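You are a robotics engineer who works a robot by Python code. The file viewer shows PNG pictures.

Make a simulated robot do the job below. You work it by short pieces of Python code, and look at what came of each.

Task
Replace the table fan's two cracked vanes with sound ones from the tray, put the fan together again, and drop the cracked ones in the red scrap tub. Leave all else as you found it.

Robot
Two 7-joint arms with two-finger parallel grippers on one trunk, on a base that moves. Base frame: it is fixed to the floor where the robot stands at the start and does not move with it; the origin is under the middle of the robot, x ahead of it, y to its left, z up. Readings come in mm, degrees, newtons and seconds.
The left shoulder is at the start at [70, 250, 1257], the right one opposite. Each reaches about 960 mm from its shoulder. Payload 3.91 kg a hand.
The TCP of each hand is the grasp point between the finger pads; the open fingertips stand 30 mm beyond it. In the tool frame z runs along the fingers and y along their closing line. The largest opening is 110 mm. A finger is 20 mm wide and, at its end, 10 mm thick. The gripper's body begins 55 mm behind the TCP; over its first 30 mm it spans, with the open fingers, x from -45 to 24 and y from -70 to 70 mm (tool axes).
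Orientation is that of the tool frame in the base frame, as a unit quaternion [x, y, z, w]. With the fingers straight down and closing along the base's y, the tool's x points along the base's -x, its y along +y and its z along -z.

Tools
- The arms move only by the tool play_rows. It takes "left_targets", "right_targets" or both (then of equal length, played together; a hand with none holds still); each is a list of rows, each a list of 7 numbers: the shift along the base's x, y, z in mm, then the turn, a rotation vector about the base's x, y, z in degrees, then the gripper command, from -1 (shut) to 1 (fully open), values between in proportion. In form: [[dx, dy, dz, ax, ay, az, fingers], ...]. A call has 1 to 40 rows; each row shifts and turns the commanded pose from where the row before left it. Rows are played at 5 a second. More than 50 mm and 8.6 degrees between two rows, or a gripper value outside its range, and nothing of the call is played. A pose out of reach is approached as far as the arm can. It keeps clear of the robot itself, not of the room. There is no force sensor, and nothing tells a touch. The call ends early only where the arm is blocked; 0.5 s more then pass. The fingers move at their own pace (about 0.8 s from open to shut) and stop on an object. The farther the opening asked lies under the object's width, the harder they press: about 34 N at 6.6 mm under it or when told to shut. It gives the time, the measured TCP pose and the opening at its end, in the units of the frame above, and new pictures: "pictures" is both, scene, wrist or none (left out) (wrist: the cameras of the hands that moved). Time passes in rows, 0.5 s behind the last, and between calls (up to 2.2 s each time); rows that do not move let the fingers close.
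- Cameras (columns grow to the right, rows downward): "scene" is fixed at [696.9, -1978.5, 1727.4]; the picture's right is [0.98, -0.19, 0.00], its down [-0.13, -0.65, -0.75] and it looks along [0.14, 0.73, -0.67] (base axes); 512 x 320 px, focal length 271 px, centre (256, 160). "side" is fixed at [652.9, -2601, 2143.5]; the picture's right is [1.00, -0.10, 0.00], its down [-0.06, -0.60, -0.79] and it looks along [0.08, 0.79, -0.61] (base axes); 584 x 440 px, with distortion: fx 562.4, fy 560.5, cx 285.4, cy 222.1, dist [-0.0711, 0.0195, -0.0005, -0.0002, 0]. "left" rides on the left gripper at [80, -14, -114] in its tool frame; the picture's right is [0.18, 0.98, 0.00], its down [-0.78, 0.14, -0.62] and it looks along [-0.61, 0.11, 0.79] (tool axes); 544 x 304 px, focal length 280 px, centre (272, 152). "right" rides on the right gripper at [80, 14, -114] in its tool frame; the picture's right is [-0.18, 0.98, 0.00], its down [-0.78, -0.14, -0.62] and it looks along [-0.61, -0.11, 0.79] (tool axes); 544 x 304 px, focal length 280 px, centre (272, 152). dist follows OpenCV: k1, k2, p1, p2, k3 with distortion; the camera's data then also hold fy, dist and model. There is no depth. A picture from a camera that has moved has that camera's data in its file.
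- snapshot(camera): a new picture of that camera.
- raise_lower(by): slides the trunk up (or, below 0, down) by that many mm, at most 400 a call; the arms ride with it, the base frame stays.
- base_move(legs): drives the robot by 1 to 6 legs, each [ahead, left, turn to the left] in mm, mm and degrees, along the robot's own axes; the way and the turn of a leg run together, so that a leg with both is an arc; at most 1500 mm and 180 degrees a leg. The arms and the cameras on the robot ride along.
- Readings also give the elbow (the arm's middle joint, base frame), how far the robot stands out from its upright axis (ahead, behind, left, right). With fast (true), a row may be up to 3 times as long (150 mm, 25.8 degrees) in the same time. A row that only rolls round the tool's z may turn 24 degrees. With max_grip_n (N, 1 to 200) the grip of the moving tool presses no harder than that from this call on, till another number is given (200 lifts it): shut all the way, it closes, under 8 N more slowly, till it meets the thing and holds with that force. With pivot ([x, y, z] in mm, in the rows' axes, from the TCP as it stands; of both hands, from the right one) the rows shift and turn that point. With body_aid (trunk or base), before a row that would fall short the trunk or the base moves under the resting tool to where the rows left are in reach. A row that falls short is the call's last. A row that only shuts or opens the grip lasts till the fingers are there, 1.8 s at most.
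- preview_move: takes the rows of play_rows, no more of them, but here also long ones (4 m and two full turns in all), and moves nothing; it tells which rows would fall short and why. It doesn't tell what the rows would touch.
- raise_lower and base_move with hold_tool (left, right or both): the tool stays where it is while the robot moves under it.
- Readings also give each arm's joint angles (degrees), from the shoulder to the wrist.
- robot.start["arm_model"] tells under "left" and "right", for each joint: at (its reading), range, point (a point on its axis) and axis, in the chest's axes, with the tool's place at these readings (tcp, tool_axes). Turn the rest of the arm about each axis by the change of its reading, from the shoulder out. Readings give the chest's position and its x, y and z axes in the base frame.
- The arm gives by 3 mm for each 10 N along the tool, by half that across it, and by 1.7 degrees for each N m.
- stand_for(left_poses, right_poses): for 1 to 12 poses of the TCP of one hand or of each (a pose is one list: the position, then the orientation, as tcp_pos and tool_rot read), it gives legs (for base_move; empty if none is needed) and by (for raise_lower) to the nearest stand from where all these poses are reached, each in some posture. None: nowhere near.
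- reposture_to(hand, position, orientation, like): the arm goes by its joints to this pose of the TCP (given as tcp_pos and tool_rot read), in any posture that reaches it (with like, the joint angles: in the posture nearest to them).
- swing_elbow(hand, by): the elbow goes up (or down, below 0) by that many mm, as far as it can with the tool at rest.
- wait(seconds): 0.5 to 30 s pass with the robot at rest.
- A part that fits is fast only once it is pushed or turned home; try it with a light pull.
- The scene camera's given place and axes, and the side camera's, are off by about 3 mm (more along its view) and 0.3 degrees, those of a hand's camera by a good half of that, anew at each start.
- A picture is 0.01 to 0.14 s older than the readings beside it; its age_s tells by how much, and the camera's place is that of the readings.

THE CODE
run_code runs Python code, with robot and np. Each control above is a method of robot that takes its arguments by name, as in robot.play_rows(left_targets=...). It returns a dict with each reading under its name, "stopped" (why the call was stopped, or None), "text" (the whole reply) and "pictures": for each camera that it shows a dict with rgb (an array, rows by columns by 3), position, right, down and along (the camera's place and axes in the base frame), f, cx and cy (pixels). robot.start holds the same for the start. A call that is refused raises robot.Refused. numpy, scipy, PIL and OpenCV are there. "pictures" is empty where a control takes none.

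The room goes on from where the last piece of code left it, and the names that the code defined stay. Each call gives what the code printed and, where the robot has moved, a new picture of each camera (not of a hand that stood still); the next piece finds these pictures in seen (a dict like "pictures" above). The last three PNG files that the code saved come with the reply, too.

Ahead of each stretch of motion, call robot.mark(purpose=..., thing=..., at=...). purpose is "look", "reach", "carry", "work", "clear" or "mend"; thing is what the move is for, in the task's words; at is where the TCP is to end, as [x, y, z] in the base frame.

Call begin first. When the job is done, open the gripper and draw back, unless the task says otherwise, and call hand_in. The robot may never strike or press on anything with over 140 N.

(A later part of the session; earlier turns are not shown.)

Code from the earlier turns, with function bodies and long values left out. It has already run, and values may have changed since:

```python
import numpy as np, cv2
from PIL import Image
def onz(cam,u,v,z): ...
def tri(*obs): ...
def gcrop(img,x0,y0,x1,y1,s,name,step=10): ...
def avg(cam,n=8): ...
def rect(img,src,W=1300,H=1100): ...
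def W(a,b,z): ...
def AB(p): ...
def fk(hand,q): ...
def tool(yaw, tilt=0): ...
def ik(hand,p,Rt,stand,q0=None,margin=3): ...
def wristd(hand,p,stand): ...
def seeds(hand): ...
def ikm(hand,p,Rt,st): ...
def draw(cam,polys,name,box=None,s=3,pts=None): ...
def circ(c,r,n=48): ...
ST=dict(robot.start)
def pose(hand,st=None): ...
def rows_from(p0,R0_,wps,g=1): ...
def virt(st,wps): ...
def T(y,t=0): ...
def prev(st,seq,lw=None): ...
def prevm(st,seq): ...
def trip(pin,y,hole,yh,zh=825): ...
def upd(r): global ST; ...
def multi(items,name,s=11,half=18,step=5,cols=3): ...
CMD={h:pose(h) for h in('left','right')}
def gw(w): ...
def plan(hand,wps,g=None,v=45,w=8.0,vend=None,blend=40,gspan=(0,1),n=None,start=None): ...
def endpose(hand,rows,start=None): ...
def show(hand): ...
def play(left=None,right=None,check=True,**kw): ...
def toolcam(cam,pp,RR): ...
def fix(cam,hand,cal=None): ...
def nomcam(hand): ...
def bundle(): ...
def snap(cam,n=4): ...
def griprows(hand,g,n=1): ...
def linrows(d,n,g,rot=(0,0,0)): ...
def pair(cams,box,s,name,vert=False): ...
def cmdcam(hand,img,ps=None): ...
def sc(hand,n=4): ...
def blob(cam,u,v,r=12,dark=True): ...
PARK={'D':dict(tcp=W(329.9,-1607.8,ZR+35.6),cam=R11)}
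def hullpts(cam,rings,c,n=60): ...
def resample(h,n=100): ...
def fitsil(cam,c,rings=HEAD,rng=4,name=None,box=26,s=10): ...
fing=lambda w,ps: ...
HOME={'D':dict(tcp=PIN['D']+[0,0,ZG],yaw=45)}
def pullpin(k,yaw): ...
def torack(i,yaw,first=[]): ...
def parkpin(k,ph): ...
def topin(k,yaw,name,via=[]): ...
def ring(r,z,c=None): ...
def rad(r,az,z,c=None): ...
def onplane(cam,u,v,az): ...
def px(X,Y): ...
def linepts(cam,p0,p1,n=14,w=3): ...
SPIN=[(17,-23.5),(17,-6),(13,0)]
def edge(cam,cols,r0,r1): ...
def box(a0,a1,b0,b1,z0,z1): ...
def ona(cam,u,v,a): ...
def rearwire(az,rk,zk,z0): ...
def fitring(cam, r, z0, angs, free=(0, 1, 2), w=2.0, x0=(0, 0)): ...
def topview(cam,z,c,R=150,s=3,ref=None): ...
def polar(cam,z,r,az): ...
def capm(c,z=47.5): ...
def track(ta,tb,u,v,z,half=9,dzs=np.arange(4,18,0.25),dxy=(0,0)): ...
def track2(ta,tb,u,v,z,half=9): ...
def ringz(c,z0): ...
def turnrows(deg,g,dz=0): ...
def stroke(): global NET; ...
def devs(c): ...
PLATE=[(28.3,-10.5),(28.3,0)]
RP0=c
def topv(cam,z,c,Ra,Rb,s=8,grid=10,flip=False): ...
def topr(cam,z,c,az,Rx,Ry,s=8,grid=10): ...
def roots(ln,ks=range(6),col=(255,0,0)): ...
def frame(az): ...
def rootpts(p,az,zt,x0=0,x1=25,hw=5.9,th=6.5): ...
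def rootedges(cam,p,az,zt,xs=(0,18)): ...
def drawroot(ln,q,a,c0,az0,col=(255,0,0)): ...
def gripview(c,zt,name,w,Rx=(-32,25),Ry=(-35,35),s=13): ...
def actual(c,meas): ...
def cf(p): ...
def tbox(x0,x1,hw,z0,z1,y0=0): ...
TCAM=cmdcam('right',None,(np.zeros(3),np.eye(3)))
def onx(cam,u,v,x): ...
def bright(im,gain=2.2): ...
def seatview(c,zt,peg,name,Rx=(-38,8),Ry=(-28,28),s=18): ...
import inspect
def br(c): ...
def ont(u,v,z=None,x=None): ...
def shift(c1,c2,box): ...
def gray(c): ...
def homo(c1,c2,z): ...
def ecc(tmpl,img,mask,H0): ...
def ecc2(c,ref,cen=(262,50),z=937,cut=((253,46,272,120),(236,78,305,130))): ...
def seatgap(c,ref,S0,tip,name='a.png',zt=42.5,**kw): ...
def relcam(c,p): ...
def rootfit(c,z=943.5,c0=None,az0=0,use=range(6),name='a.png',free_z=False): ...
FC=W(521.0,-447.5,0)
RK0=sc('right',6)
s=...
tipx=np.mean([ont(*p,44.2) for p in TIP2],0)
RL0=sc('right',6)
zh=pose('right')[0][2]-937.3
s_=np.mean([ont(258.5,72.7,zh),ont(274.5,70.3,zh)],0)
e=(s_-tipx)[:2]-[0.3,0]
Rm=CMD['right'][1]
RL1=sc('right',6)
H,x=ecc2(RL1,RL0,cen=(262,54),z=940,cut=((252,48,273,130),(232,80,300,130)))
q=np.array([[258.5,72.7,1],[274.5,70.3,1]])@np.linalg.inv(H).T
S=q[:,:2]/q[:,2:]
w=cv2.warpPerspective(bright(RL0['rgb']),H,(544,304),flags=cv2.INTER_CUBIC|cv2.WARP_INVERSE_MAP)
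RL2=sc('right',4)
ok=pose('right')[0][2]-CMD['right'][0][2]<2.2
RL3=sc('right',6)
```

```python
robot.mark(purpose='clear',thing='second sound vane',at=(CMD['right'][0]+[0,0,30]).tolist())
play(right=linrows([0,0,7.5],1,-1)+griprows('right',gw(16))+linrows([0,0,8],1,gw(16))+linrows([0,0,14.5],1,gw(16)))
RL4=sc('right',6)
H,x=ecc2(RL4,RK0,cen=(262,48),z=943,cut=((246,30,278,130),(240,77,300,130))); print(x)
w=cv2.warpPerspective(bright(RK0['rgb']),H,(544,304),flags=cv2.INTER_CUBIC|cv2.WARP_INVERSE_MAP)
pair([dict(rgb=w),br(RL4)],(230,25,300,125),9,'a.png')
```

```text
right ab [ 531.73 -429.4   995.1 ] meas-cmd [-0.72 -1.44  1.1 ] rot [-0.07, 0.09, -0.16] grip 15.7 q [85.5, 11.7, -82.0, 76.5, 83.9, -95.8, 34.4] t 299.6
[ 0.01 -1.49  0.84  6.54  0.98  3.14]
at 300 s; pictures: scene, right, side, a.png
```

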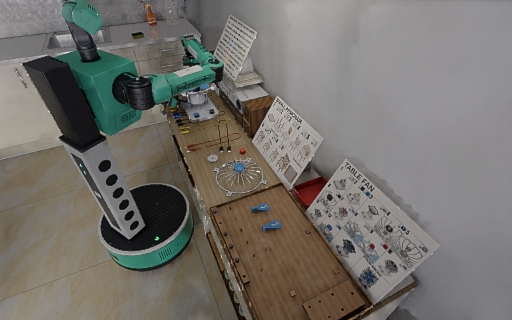

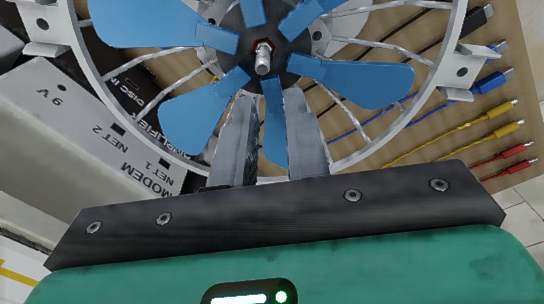

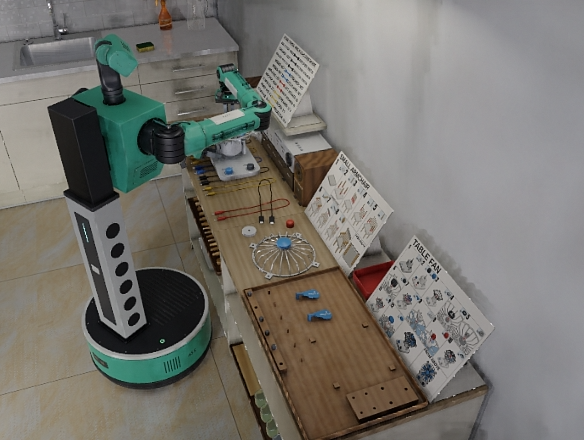

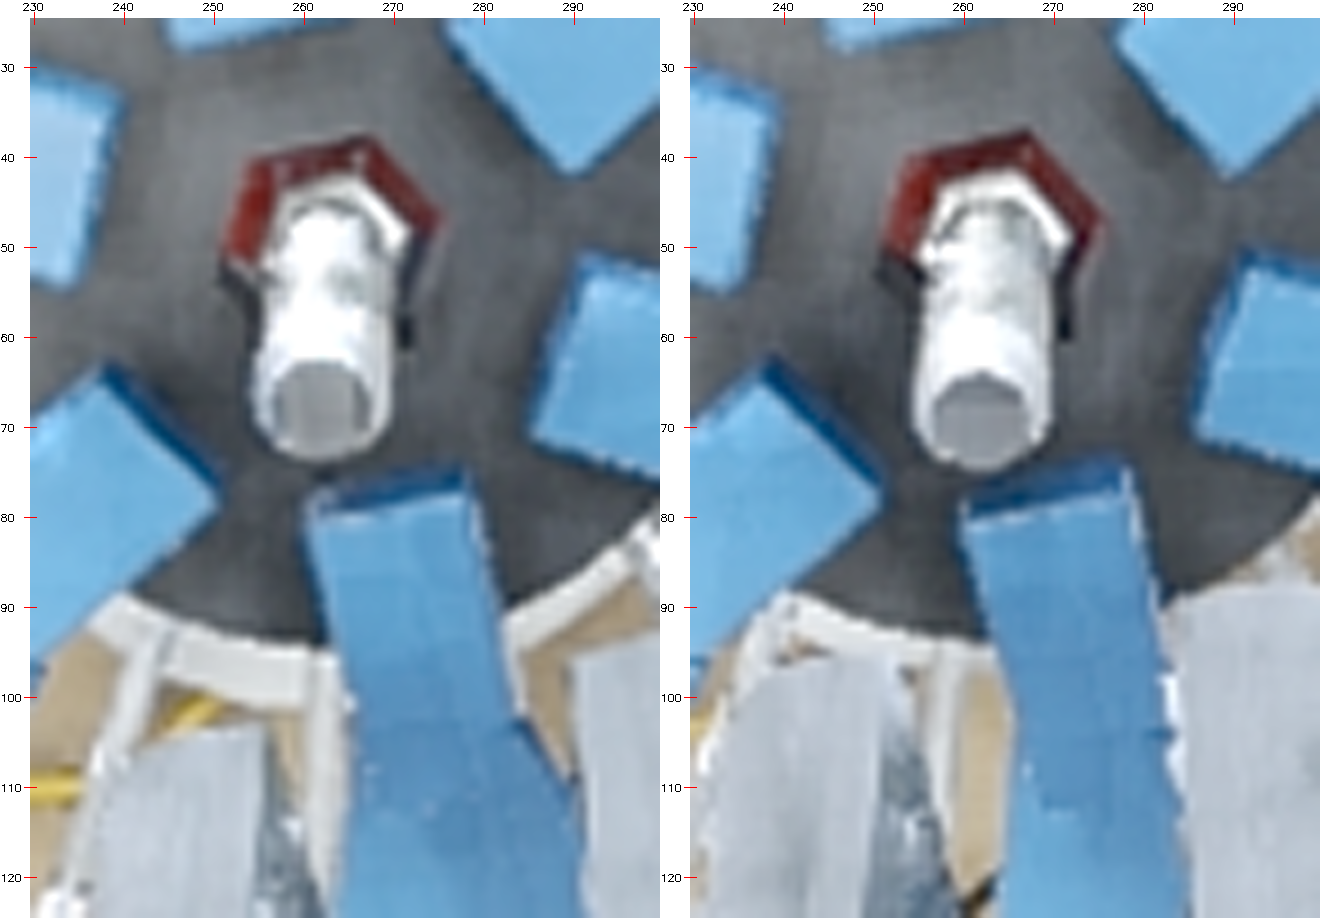

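```python
print({k:(list(v.keys()) if isinstance(v,dict) else v) for k,v in PARK.items()}); print({k:(list(v.keys()) if isinstance(v,dict) else v) for k,v in HOME.items()}); print(PLATE,SPIN)
for k in PARK:
    if 'tcp' in PARK[k]: print(k,AB(PARK[k]['tcp']))
for k in HOME:
    if 'tcp' in HOME[k]: print('home',k,AB(HOME[k]['tcp']),HOME[k].get('yaw'),HOME[k].get('inhand'))
tp=W(438,-1004.6,794.3)
robot.mark(purpose='reach',thing='white plate',at=tp.tolist())
p0=CMD['right'][0]
play(right=plan('right',[(p0+W(0,-15,50),T(58)),(W(520,-720,1030),T(30)),(tp+W(10,40,130),T(6)),(tp+[0,0,28],T(0))],g=gw(74),gspan=(0.2,0.8),blend=80))
RP1=sc('right',6); c3=relcam(RP1,pose('right')[0])
pp=fitsil(c3,W(438,-1004.6,770),PLATE,rng=5,name='a.png',box=70,s=6); print(AB(pp))
```

```text
{'D': ['tcp', 'cam'], 'A': ['tcp', 'cam', 'head'], 'B': ['tcp', 'cam', 'head'], 'C': ['tcp', 'cam', 'head'], 'guard': ['tcp', 'cam0', 'cam'], 'spin': ['tcp', 'cam', 'head'], 'plate': ['tcp', 'cam', 'head'], 'v1': ['tcp', 'cam'], 'v2': ['tcp', 'cam', 'meas']}
{'D': ['tcp', 'yaw'], 'A': ['tcp', 'yaw', 'cam', 'inhand'], 'B': ['tcp', 'yaw', 'cam', 'inhand'], 'C': ['tcp', 'yaw', 'cam', 'inhand'], 'guard': ['tcp', 'cam', 'meas'], 'spin': ['tcp', 'cam', 'meas', 'yaw', 'left', 'free_tcp', 'free_cam'], 'plate': ['tcp', 'cam', 'meas', 'yaw', 'cam_up'], 'v1': ['tcp', 'az', 'cam', 'meas', 'cam_up'], 'v2': ['tcp', 'yaw', 'cam', 'meas']}
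[(28.3, -10.5), (28.3, 0)] [(17, -23.5), (17, -6), (13, 0)]
D [  329.9 -1607.8   822.6]
A [  330.52 -1546.08   822.6 ]
B [  331.41 -1483.66   822.6 ]
C [  330.59 -1360.84   822.6 ]
guard [  520.  -1182.    843.5]
spin [  605.  -1020.    790.4]
plate [  440.  -1005.    794.3]
v1 [  490.  -1420.    810.3]
v2 [  490.  -1522.    809.5]
home D [ 426.7 -546.7  972.7] 45 None
home A [ 609.97 -544.1   972.7 ] -45 [-0.08 -0.53 21.7 ]
home B [ 609.71 -361.39  974.8 ] 45 [ 0.21 -0.24 21.7 ]
home C [ 427.2 -363.   973. ] -45 [ 1.   -0.47 21.7 ]
home guard [ 521.01 -452.55 1017.5 ] None None
home spin [ 519.37 -452.69  982.5 ] 30 None
home plate [ 522.6 -448.5  970.6] 0 None
home v1 [ 536.27 -475.46  962.7 ] None None
home v2 [ 534.42 -425.03 1001.  ] 63.0 None
right ab [  436.73 -1000.8    822.2 ] meas-cmd [-1.27  3.8  -0.1 ] rot [-0.03, 0.23, -0.12] grip 74.0 q [54.5, 98.8, -95.2, 139.1, 60.6, -60.6, 80.1] t 304.4
[  443.37 -1003.42   770.  ]
at 304 s; pictures: scene, right, side, a.png
```

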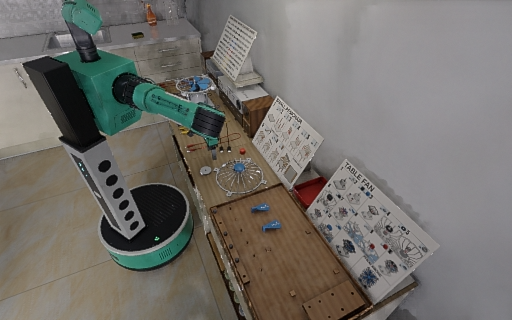

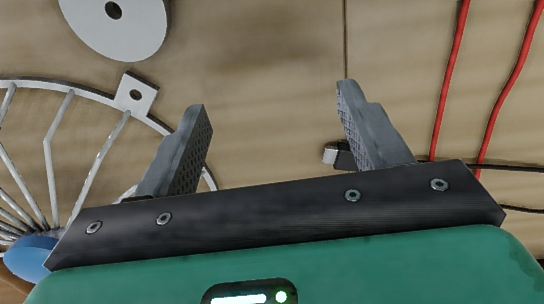

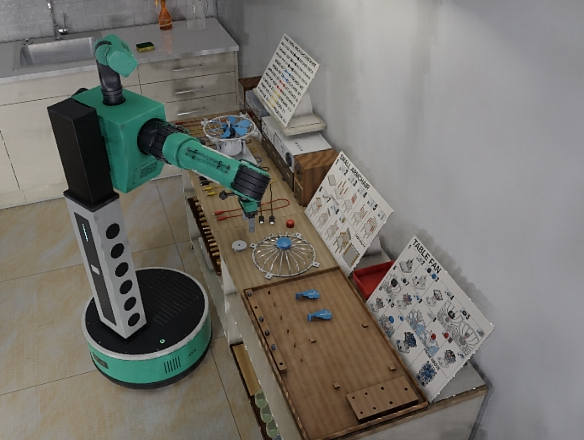

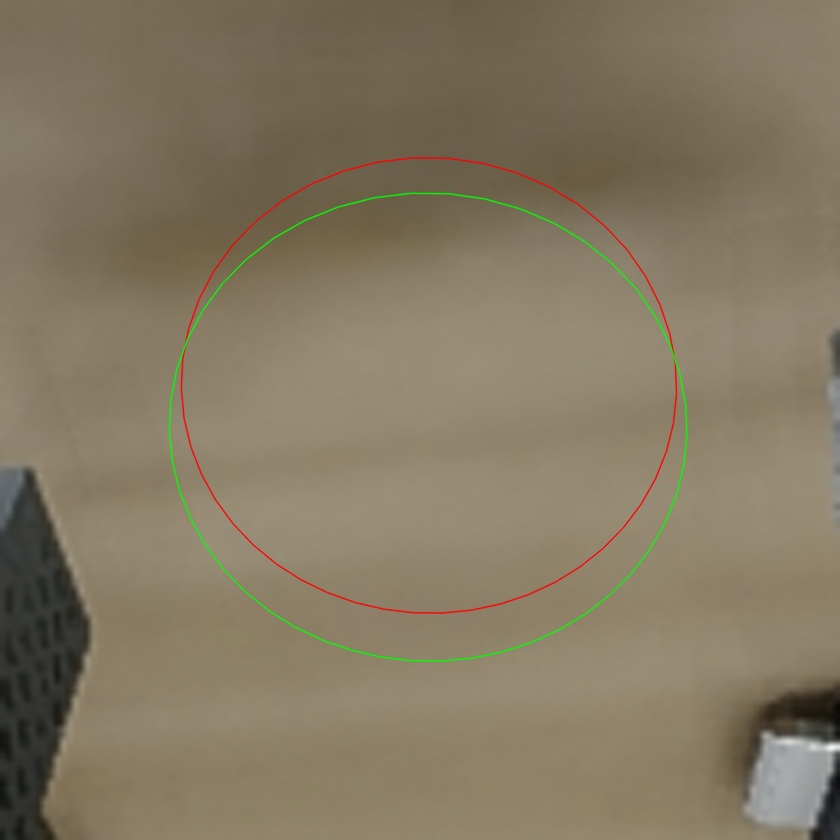

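```python
s2=avg('side',6)
print({k:v for k,v in ST.items() if k not in('pictures','text','arm_model')})
pair([s,s2],(180,95,330,290),4,'a.png')
d=np.abs(s['rgb'].astype(int)-s2['rgb'].astype(int)).sum(2); gcrop(np.repeat(np.clip(d*2,0,255).astype(np.uint8)[...,None],3,2),180,95,420,420,3,'b.png')
Image.fromarray(cv2.resize(RP1['rgb'],None,fx=2,fy=2,interpolation=cv2.INTER_CUBIC)).save('c.png')
print(AB(onz(c3,113.5,10.5,770)))
```

```text
{'stopped': None, 'time': 304.4, 'left_tcp_pos': [539.5, -323.2, 816.3], 'left_tool_rot': [-0.108, 0.84, 0.068, 0.528], 'left_grip_width': 36.0, 'left_joint angles': [20.8, 30.6, -53.5, 113.2, -0.1, -42.9, 39.2], 'left_elbow': [7.5, -307.5, 855.6], 'right_tcp_pos': [674.9, -858.4, 822.2], 'right_tool_rot': [-0.126, 0.992, 0.0, -0.002], 'right_grip_width': 74.0, 'right_joint angles': [54.5, 98.8, -95.2, 139.1, 60.6, -60.6, 80.1], 'right_elbow': [684.5, -1176.7, 1205.2], 'trunk travel left (down, up)': [-617.0, 323.0], 'robot x, y, heading': [185.9, -758.0, 46.7], 'stands out': [600.0, 290.0, 522.0, 723.0], 'chest position': [189.5, -757.6, 1180.5], 'chest axes': [[0.685, 0.7285, -0.0021], [-0.7285, 0.6851, 0.0008], [0.002, 0.0009, 1.0]], 'cut short': 'leg 1', "left joints allow a turn about the tool's z of": [300.0, -130.0], "right joints allow a turn about the tool's z of": [90.0, -250.0]}
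[  375.55 -1076.11   770.  ]
at 304 s; pictures: a.png, b.png, c.png
```

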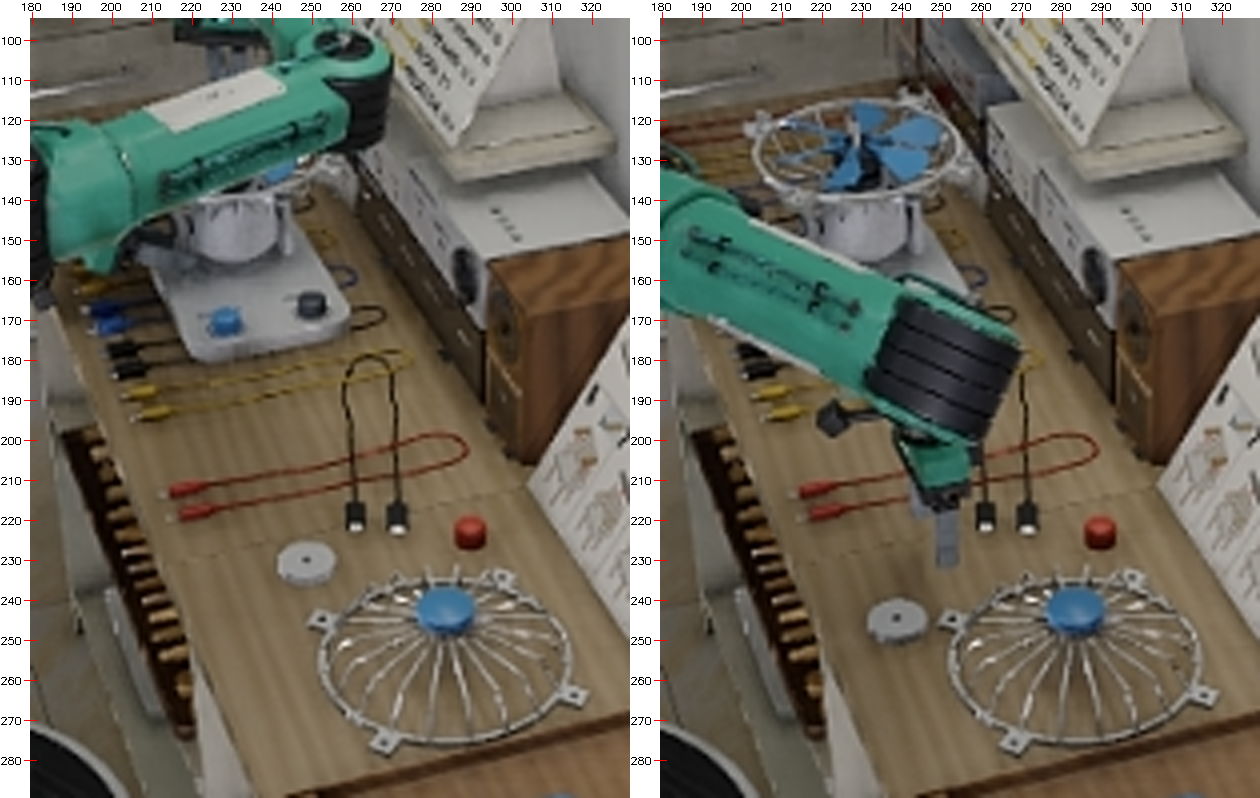

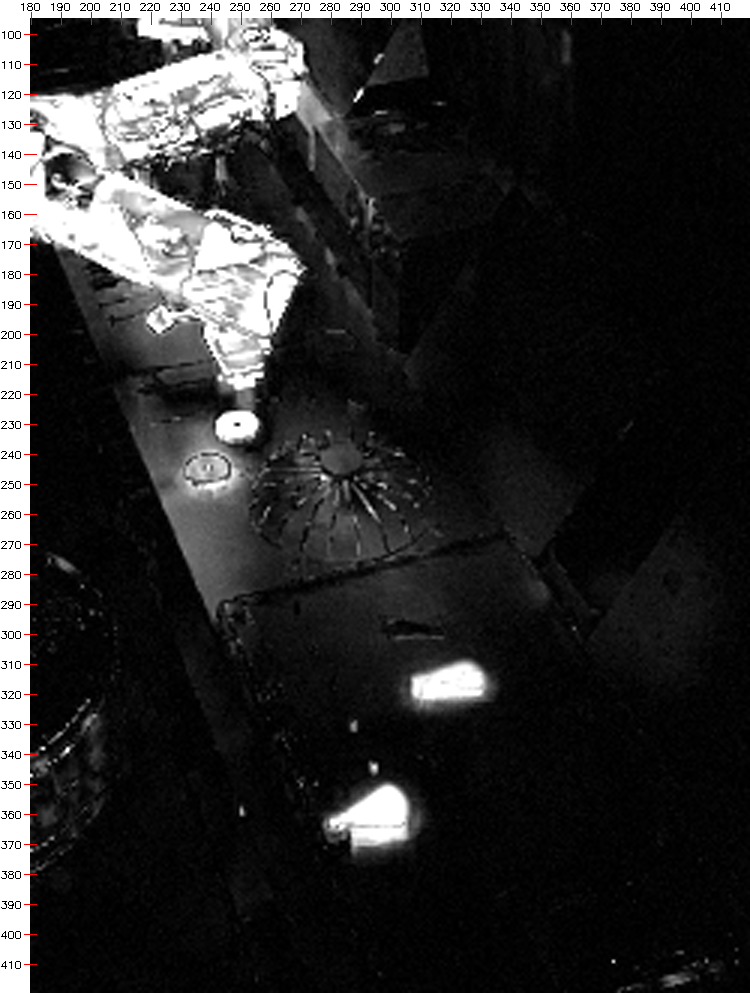

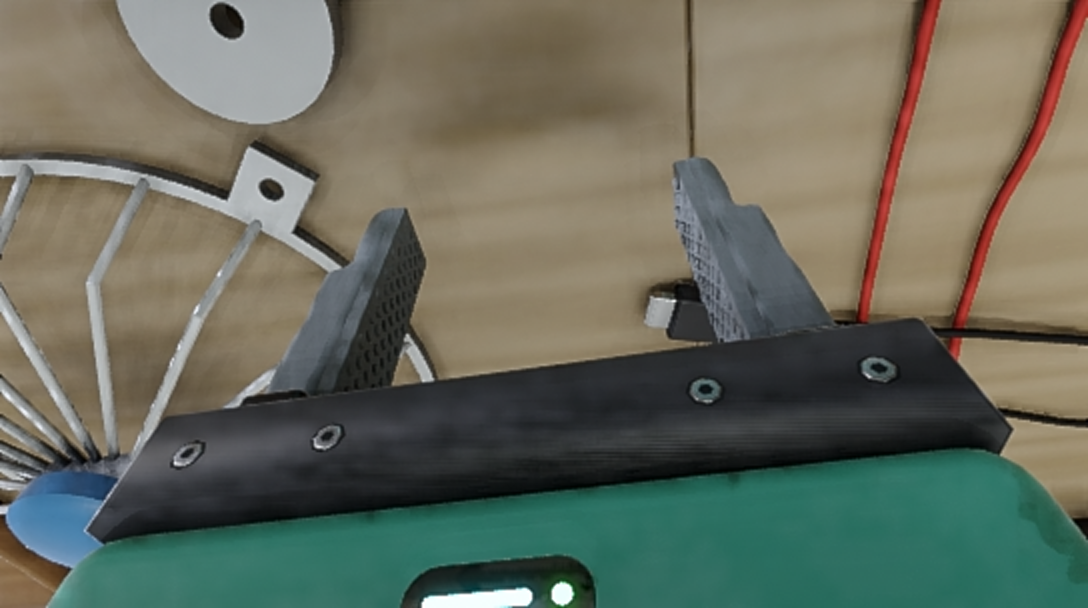

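```python
pp=onz(c3,113.5,10.5,770); pp=np.r_[pp[:2],0]; print(AB(pp), AB(onz(s2,238.8,244.3,770)), AB(onz(s,248.5,229.8,770)))
dv=pose('right')[0]-CMD['right'][0]
tp=pp+[0,0,794.3]-W(0,1.5,0)
robot.mark(purpose='mend',thing='white plate (it slid aside; reach it where it lies)',at=tp.tolist())
rows=plan('right',[(tp+[0,0,28],T(0)),(tp+[0,0,14],T(0))],v=16,blend=15)
print(robot.preview_move(right_targets=rows)['text'])
play(right=rows)
RP2=sc('right',6); c3=relcam(RP2,pose('right')[0])
pp=fitsil(c3,pp+[0,0,770],PLATE,rng=5,name='a.png',box=70,s=6); print(AB(pp))
```

```text
[  375.55 -1076.11     0.  ] [  382.24 -1065.81   770.  ] [ 443.85 -992.56  770.  ]
every row is in reach
right ab [  377.02 -1076.5    809.9 ] meas-cmd [1.47 1.11 1.6 ] rot [-0.03, 0.23, -0.12] grip 74.0 q [52.3, 111.7, -108.0, 142.2, 50.3, -48.7, 75.8] t 306.6
[  377.38 -1077.41   770.  ]
at 307 s; pictures: scene, right, side, a.png
```

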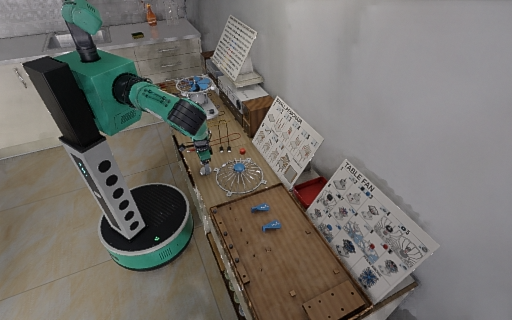

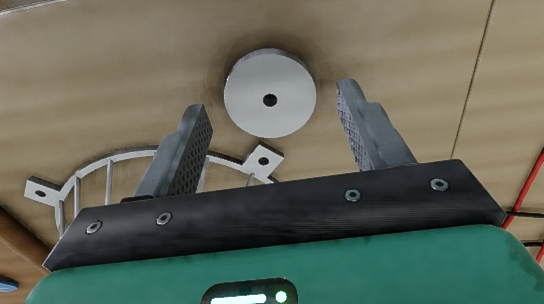

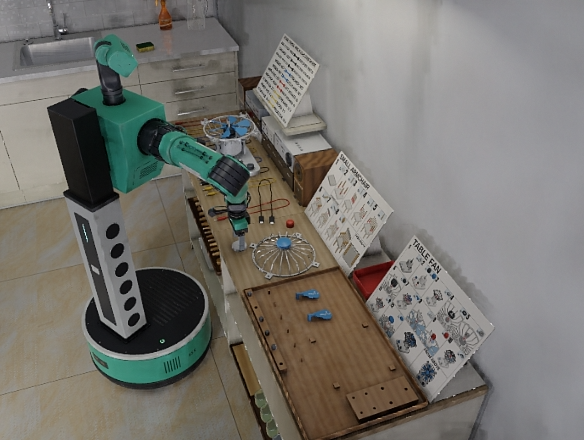

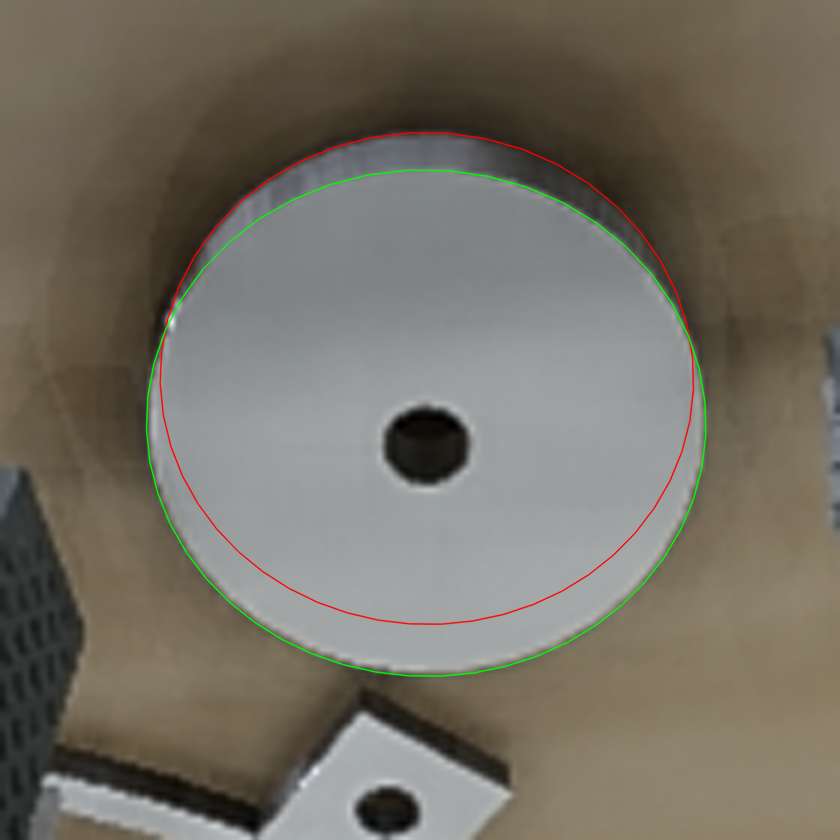

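```python
pair([HOME['plate']['cam'],HOME['plate']['cam_up'],PARK['plate']['cam'],RP2],(205,30,335,170),3,'a.png')
print([AB(c['pose'][0]) for c in (HOME['plate']['cam'],HOME['plate']['cam_up'],PARK['plate']['cam'],RP0)], HOME['plate']['meas'] if not isinstance(HOME['plate']['meas'],np.ndarray) else AB(HOME['plate']['meas']))
Image.fromarray(cv2.resize(RP0['rgb'],None,fx=2,fy=2,interpolation=cv2.INTER_CUBIC)).save('b.png')
gcrop(s2,385,235,500,405,7,'c.png')
```

```text
[array([ 522.6, -448.5,  970.6]), array([ 522.6, -448.5, 1012.6]), array([  440. , -1005. ,   829.3]), array([ 521.6, -448.8, 1000. ])] [ 522.82 -448.16  971.9 ]
at 307 s; pictures: a.png, b.png, c.png
```

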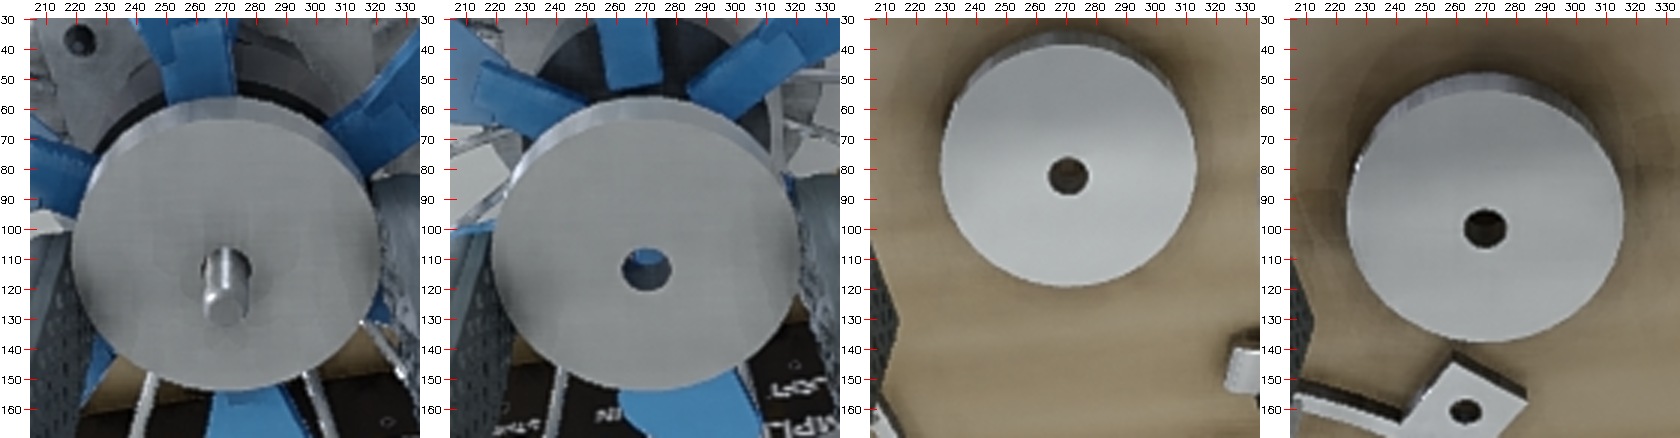

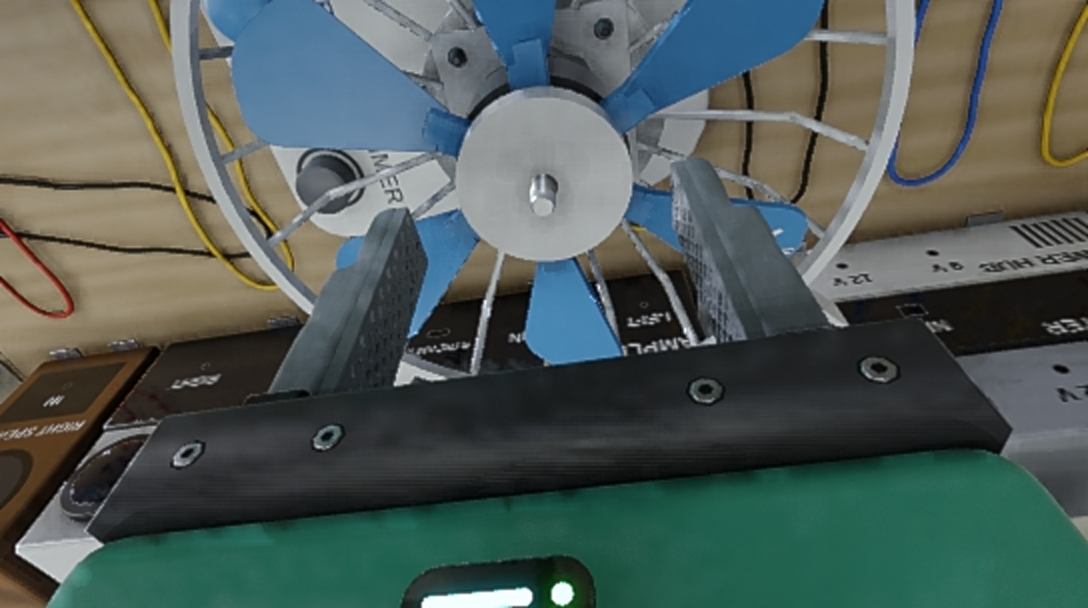

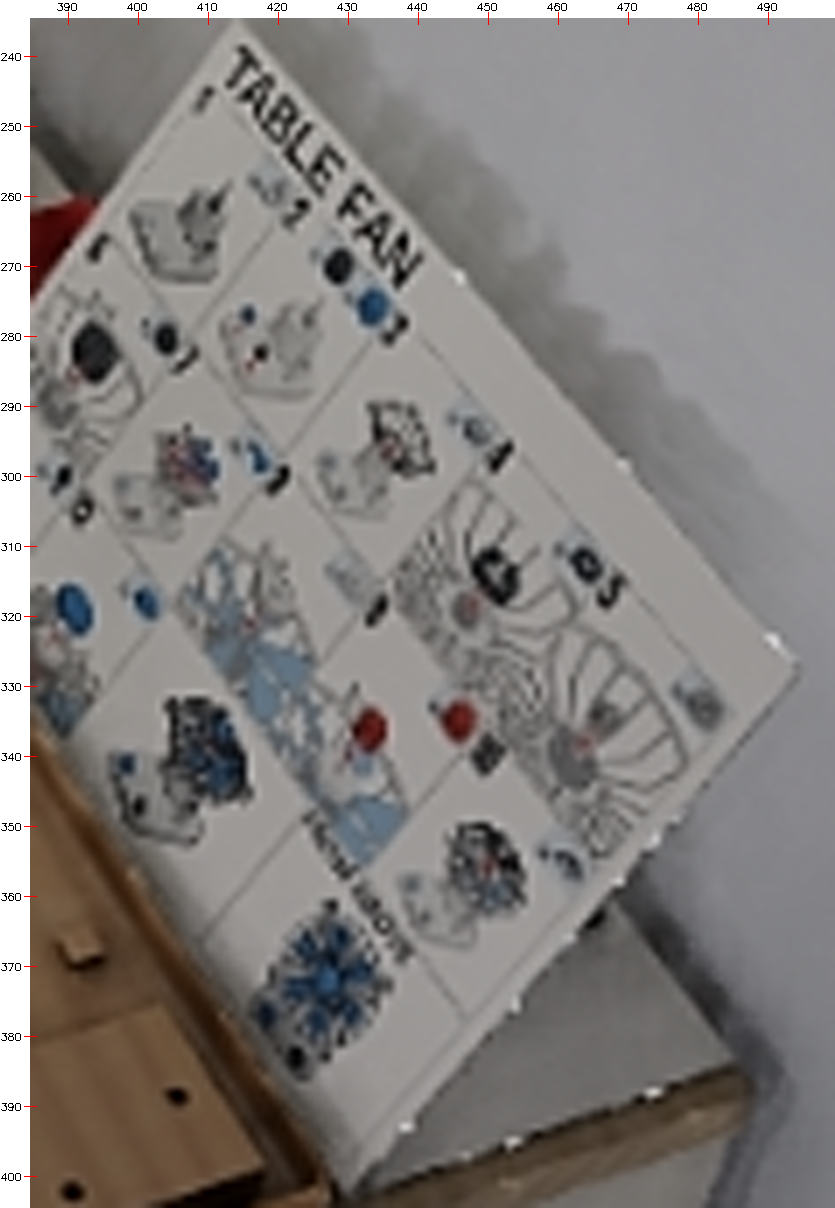

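```python
d=np.r_[(pp-pose('right')[0])[:2],0]
robot.mark(purpose='reach',thing='white plate',at=(pp+[0,0,24]).tolist())
play(right=linrows(d+[0,0,-15],3,gw(68))+griprows('right',-1))
assert 52<ST['right_grip_width']<58
RP3=sc('right',4)
robot.mark(purpose='carry',thing='white plate onto the shaft',at=(FC+[0,0,976]).tolist())
FC=W(520.8,-448.7,0)
p0=CMD['right'][0]
rows=plan('right',[(p0+[0,0,20],T(0)),(W(470,-1010,850),T(0)),(W(560,-920,940),T(0)),(W(570,-750,1030),T(0)),(FC+W(10,-60,1040),T(0)),(FC+[0,0,1022],T(0))],v=28,blend=40)
print(len(rows),robot.preview_move(right_targets=rows[:40])['text'])
c3=relcam(RP3,pose('right')[0]); q=fitsil(c3,np.r_[pose('right')[0][:2],770],PLATE,rng=3,name='a.png',box=70,s=6); print('in hand',CMD['right'][1].T@(q-pose('right')[0]))
```

```text
right ab [  377.22 -1076.55   796.3 ] meas-cmd [1.31 1.98 3.  ] rot [-0.14, 0.21, -0.12] grip 54.9 q [52.0, 109.4, -109.9, 140.5, 47.4, -47.5, 78.2] t 308.5
31 every row is in reach
in hand [ 0.15 -0.17 26.3 ]
at 309 s; pictures: scene, right, side, a.png
```

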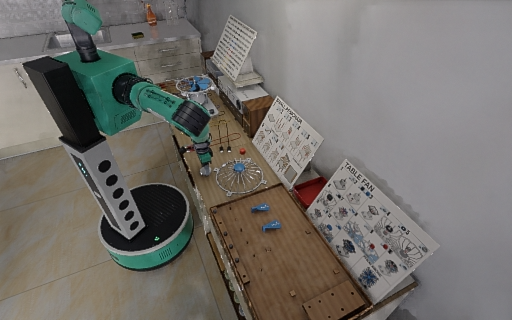

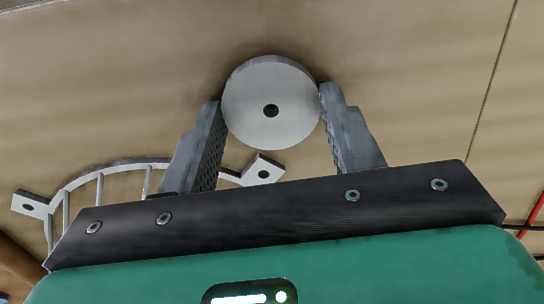

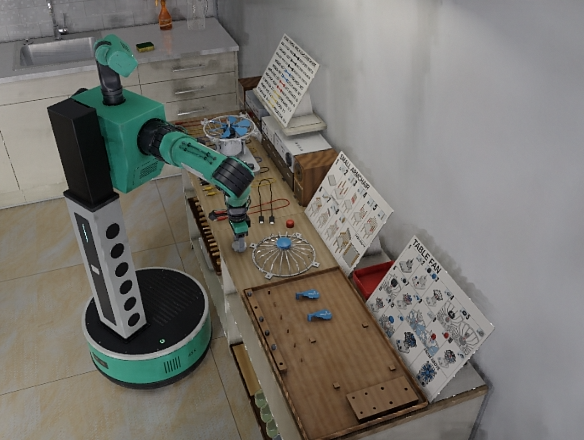

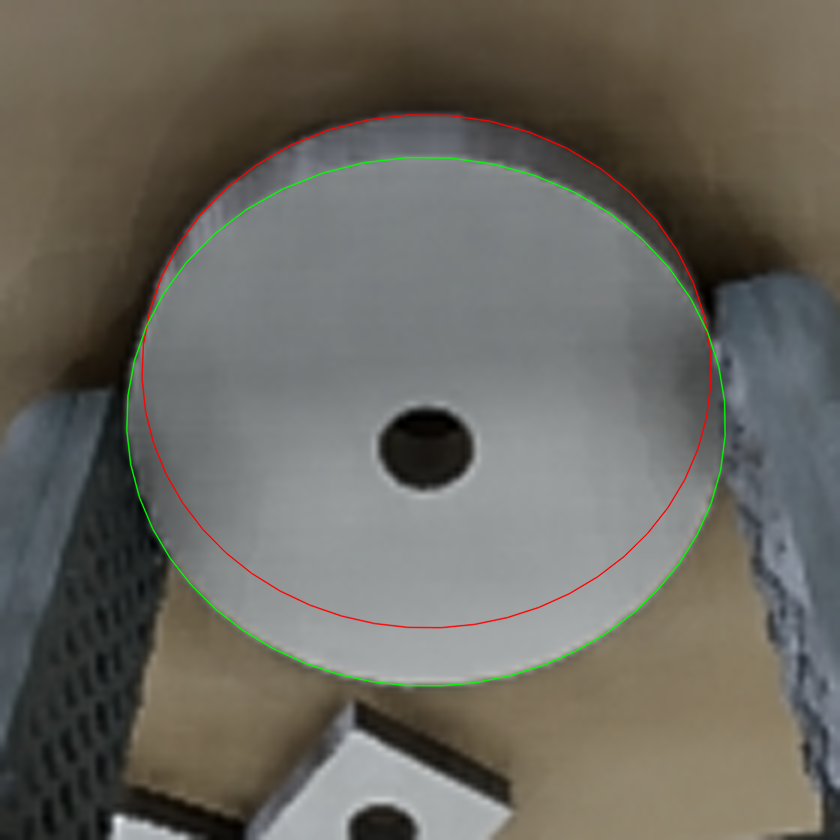

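```python
play(right=rows)
RP4=sc('right',6)
pair([RP3,RP4,HOME['plate']['cam_up']],(205,20,335,170),3,'a.png')
cen,az,rin=rootfit(relcam(RP4,pose('right')[0]),942,az0=5,use=(2,3,4),name='b.png')
Image.fromarray(cv2.resize(RP4['rgb'],None,fx=2,fy=2,interpolation=cv2.INTER_CUBIC)).save('c.png')
```

```text
right ab [ 521.22 -447.95 1023.2 ] meas-cmd [0.42 0.75 1.2 ] rot [0.11, 0.01, -0.01] grip 54.9 q [85.5, 14.2, -78.9, 82.0, 83.9, -99.0, 99.2] t 315.7
centre [ 519.88 -448.98] az 5.344095712451369 r_in 15.860456840288279
at 316 s; pictures: scene, right, side, a.png, b.png, c.png
```

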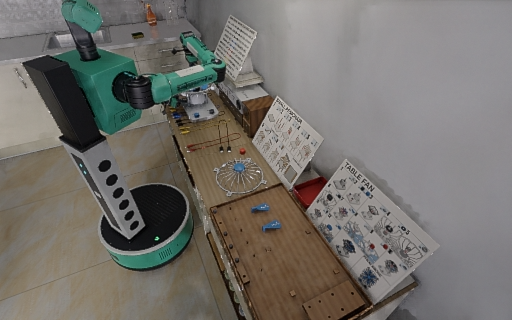

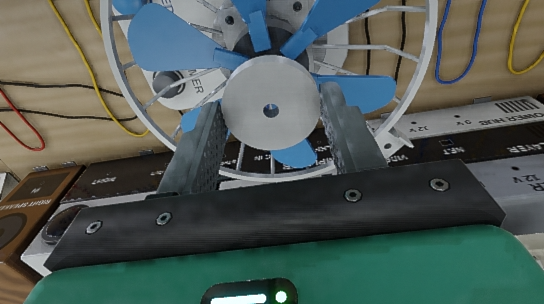

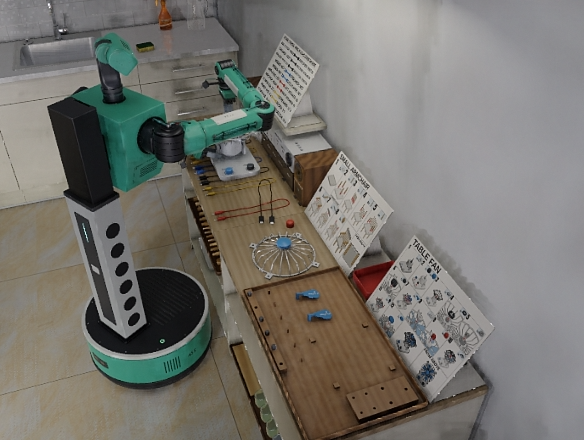

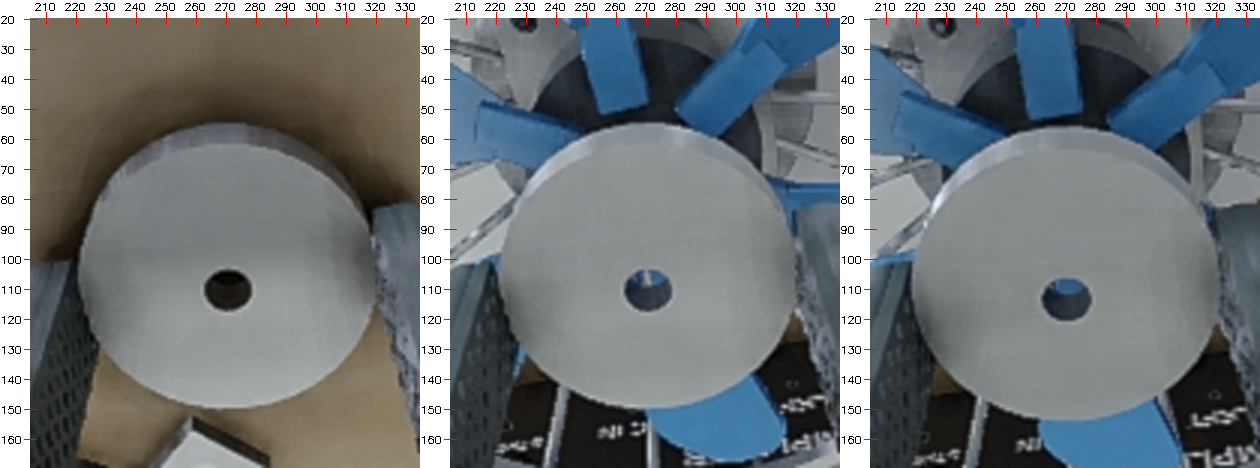

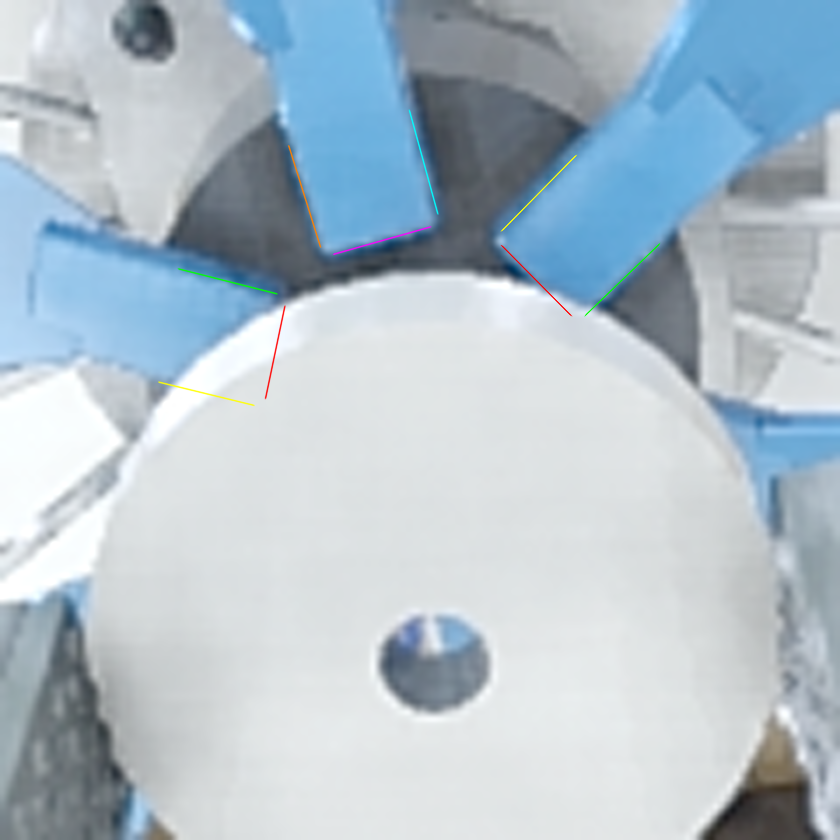

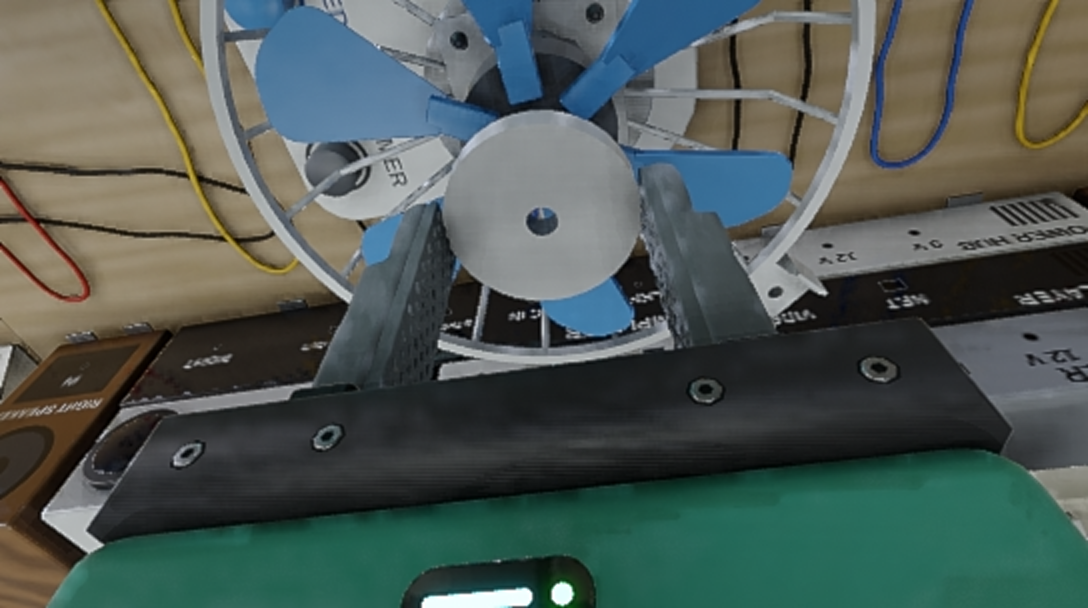

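```python
play(right=linrows(W(-0.7,-0.9,-18),2,-1))
RP5=sc('right',6)
def ringc(c,z0):
    angs=np.radians(np.r_[np.linspace(60,125,40),np.linspace(-125,-60,40)])
    return fitring(c,115.3,z0,angs,free=(0,1,2),w=2.5)
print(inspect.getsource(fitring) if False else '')
for nm,c,zt in (('home',HOME['plate']['cam'],970.6),('up',HOME['plate']['cam_up'],1012.6),('RP4',RP4,1022),('RP5',RP5,1004)):
    print(nm,ringc(c,zt-931.3))
for c in (HOME['plate']['cam'],RP5):
    cc=dict(TCAM,rgb=c['rgb']); u,v=(270,113) if c is not RP5 else (270,110)
    print(blob(c,u,v,r=9))
pair([RP5,HOME['plate']['cam']],(240,80,300,140),9,'a.png')
```

```text
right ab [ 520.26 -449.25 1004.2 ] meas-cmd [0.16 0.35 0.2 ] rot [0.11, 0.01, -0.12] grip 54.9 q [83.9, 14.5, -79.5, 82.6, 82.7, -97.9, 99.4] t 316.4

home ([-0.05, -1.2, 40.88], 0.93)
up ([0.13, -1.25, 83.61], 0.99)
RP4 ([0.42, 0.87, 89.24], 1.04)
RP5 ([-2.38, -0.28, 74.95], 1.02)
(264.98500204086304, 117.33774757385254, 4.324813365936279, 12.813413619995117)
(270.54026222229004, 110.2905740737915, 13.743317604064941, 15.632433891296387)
at 316 s; pictures: scene, right, side, a.png
```

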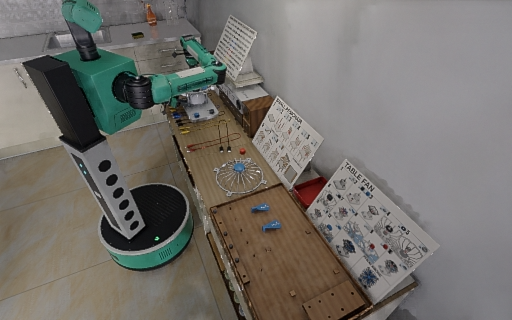

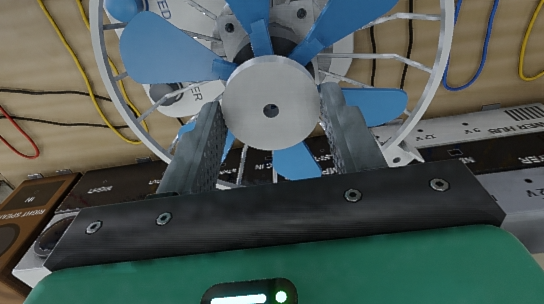

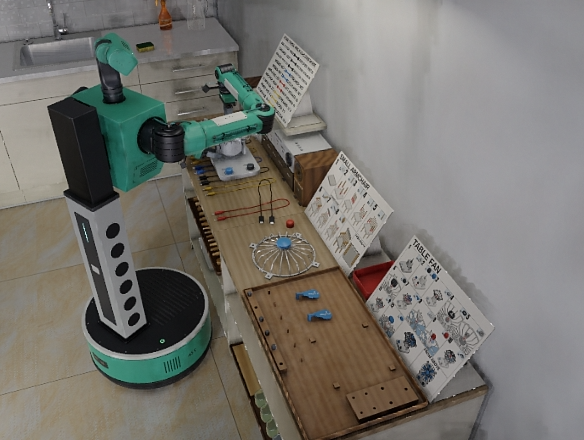

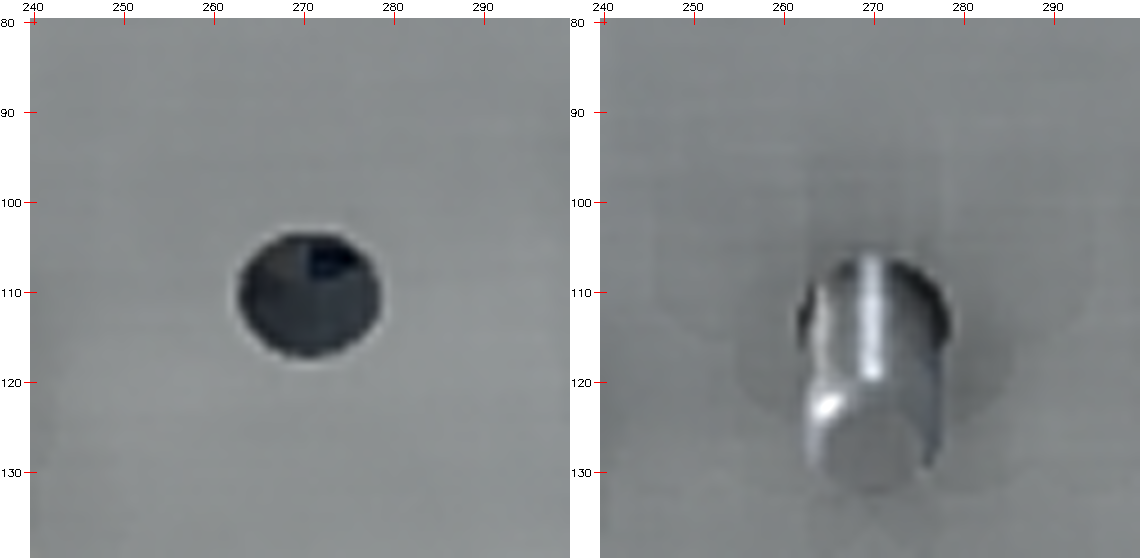

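```python
play(right=linrows(W(0.2,0.5,-2),1,-1)+linrows([0,0,-8],3,-1))
RP6=sc('right',4)
pair([RP5,RP6],(215,45,325,160),5,'a.png')
```

```text
right ab [ 521.41 -448.41  994.4 ] meas-cmd [1.11 0.69 0.4 ] rot [0.11, 0.01, -0.01] grip 54.9 q [84.3, 14.6, -80.8, 82.4, 83.1, -96.7, 99.2] t 317.5
at 317 s; pictures: scene, right, side, a.png
```

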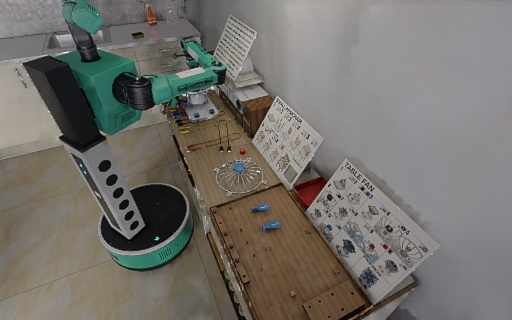

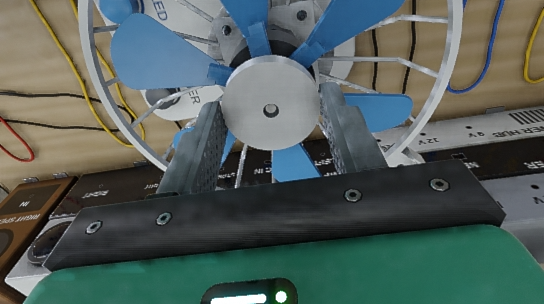

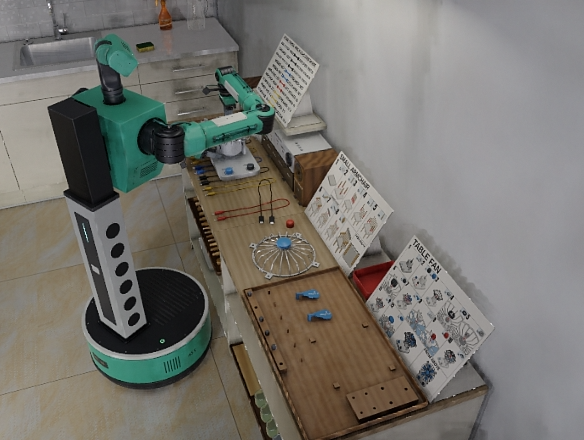

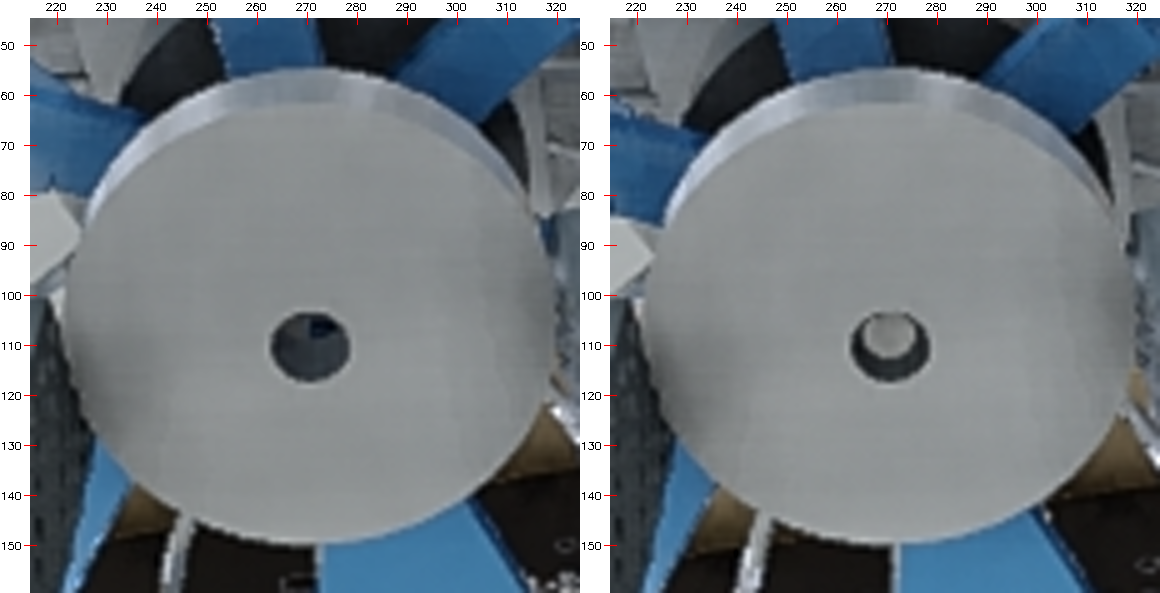

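```python
robot.mark(purpose='work',thing='white plate (press it onto the vane roots)',at=(CMD['right'][0]-[0,0,17]).tolist())
play(right=linrows([0,0,-14],3,-1)+linrows([0,0,-8],3,-1))
RP7=sc('right',6)
pair([RP7,HOME['plate']['cam']],(215,45,325,160),6,'a.png')
pair([RP7,HOME['plate']['cam']],(250,95,290,140),14,'b.png',)
```

```text
right ab [ 521.87 -448.22  974.8 ] meas-cmd [1.57 0.88 2.8 ] rot [0.11, 0.01, -0.01] grip 54.9 q [82.7, 14.5, -81.4, 82.1, 81.9, -95.5, 98.9] t 318.8
at 319 s; pictures: scene, right, side, a.png, b.png
```

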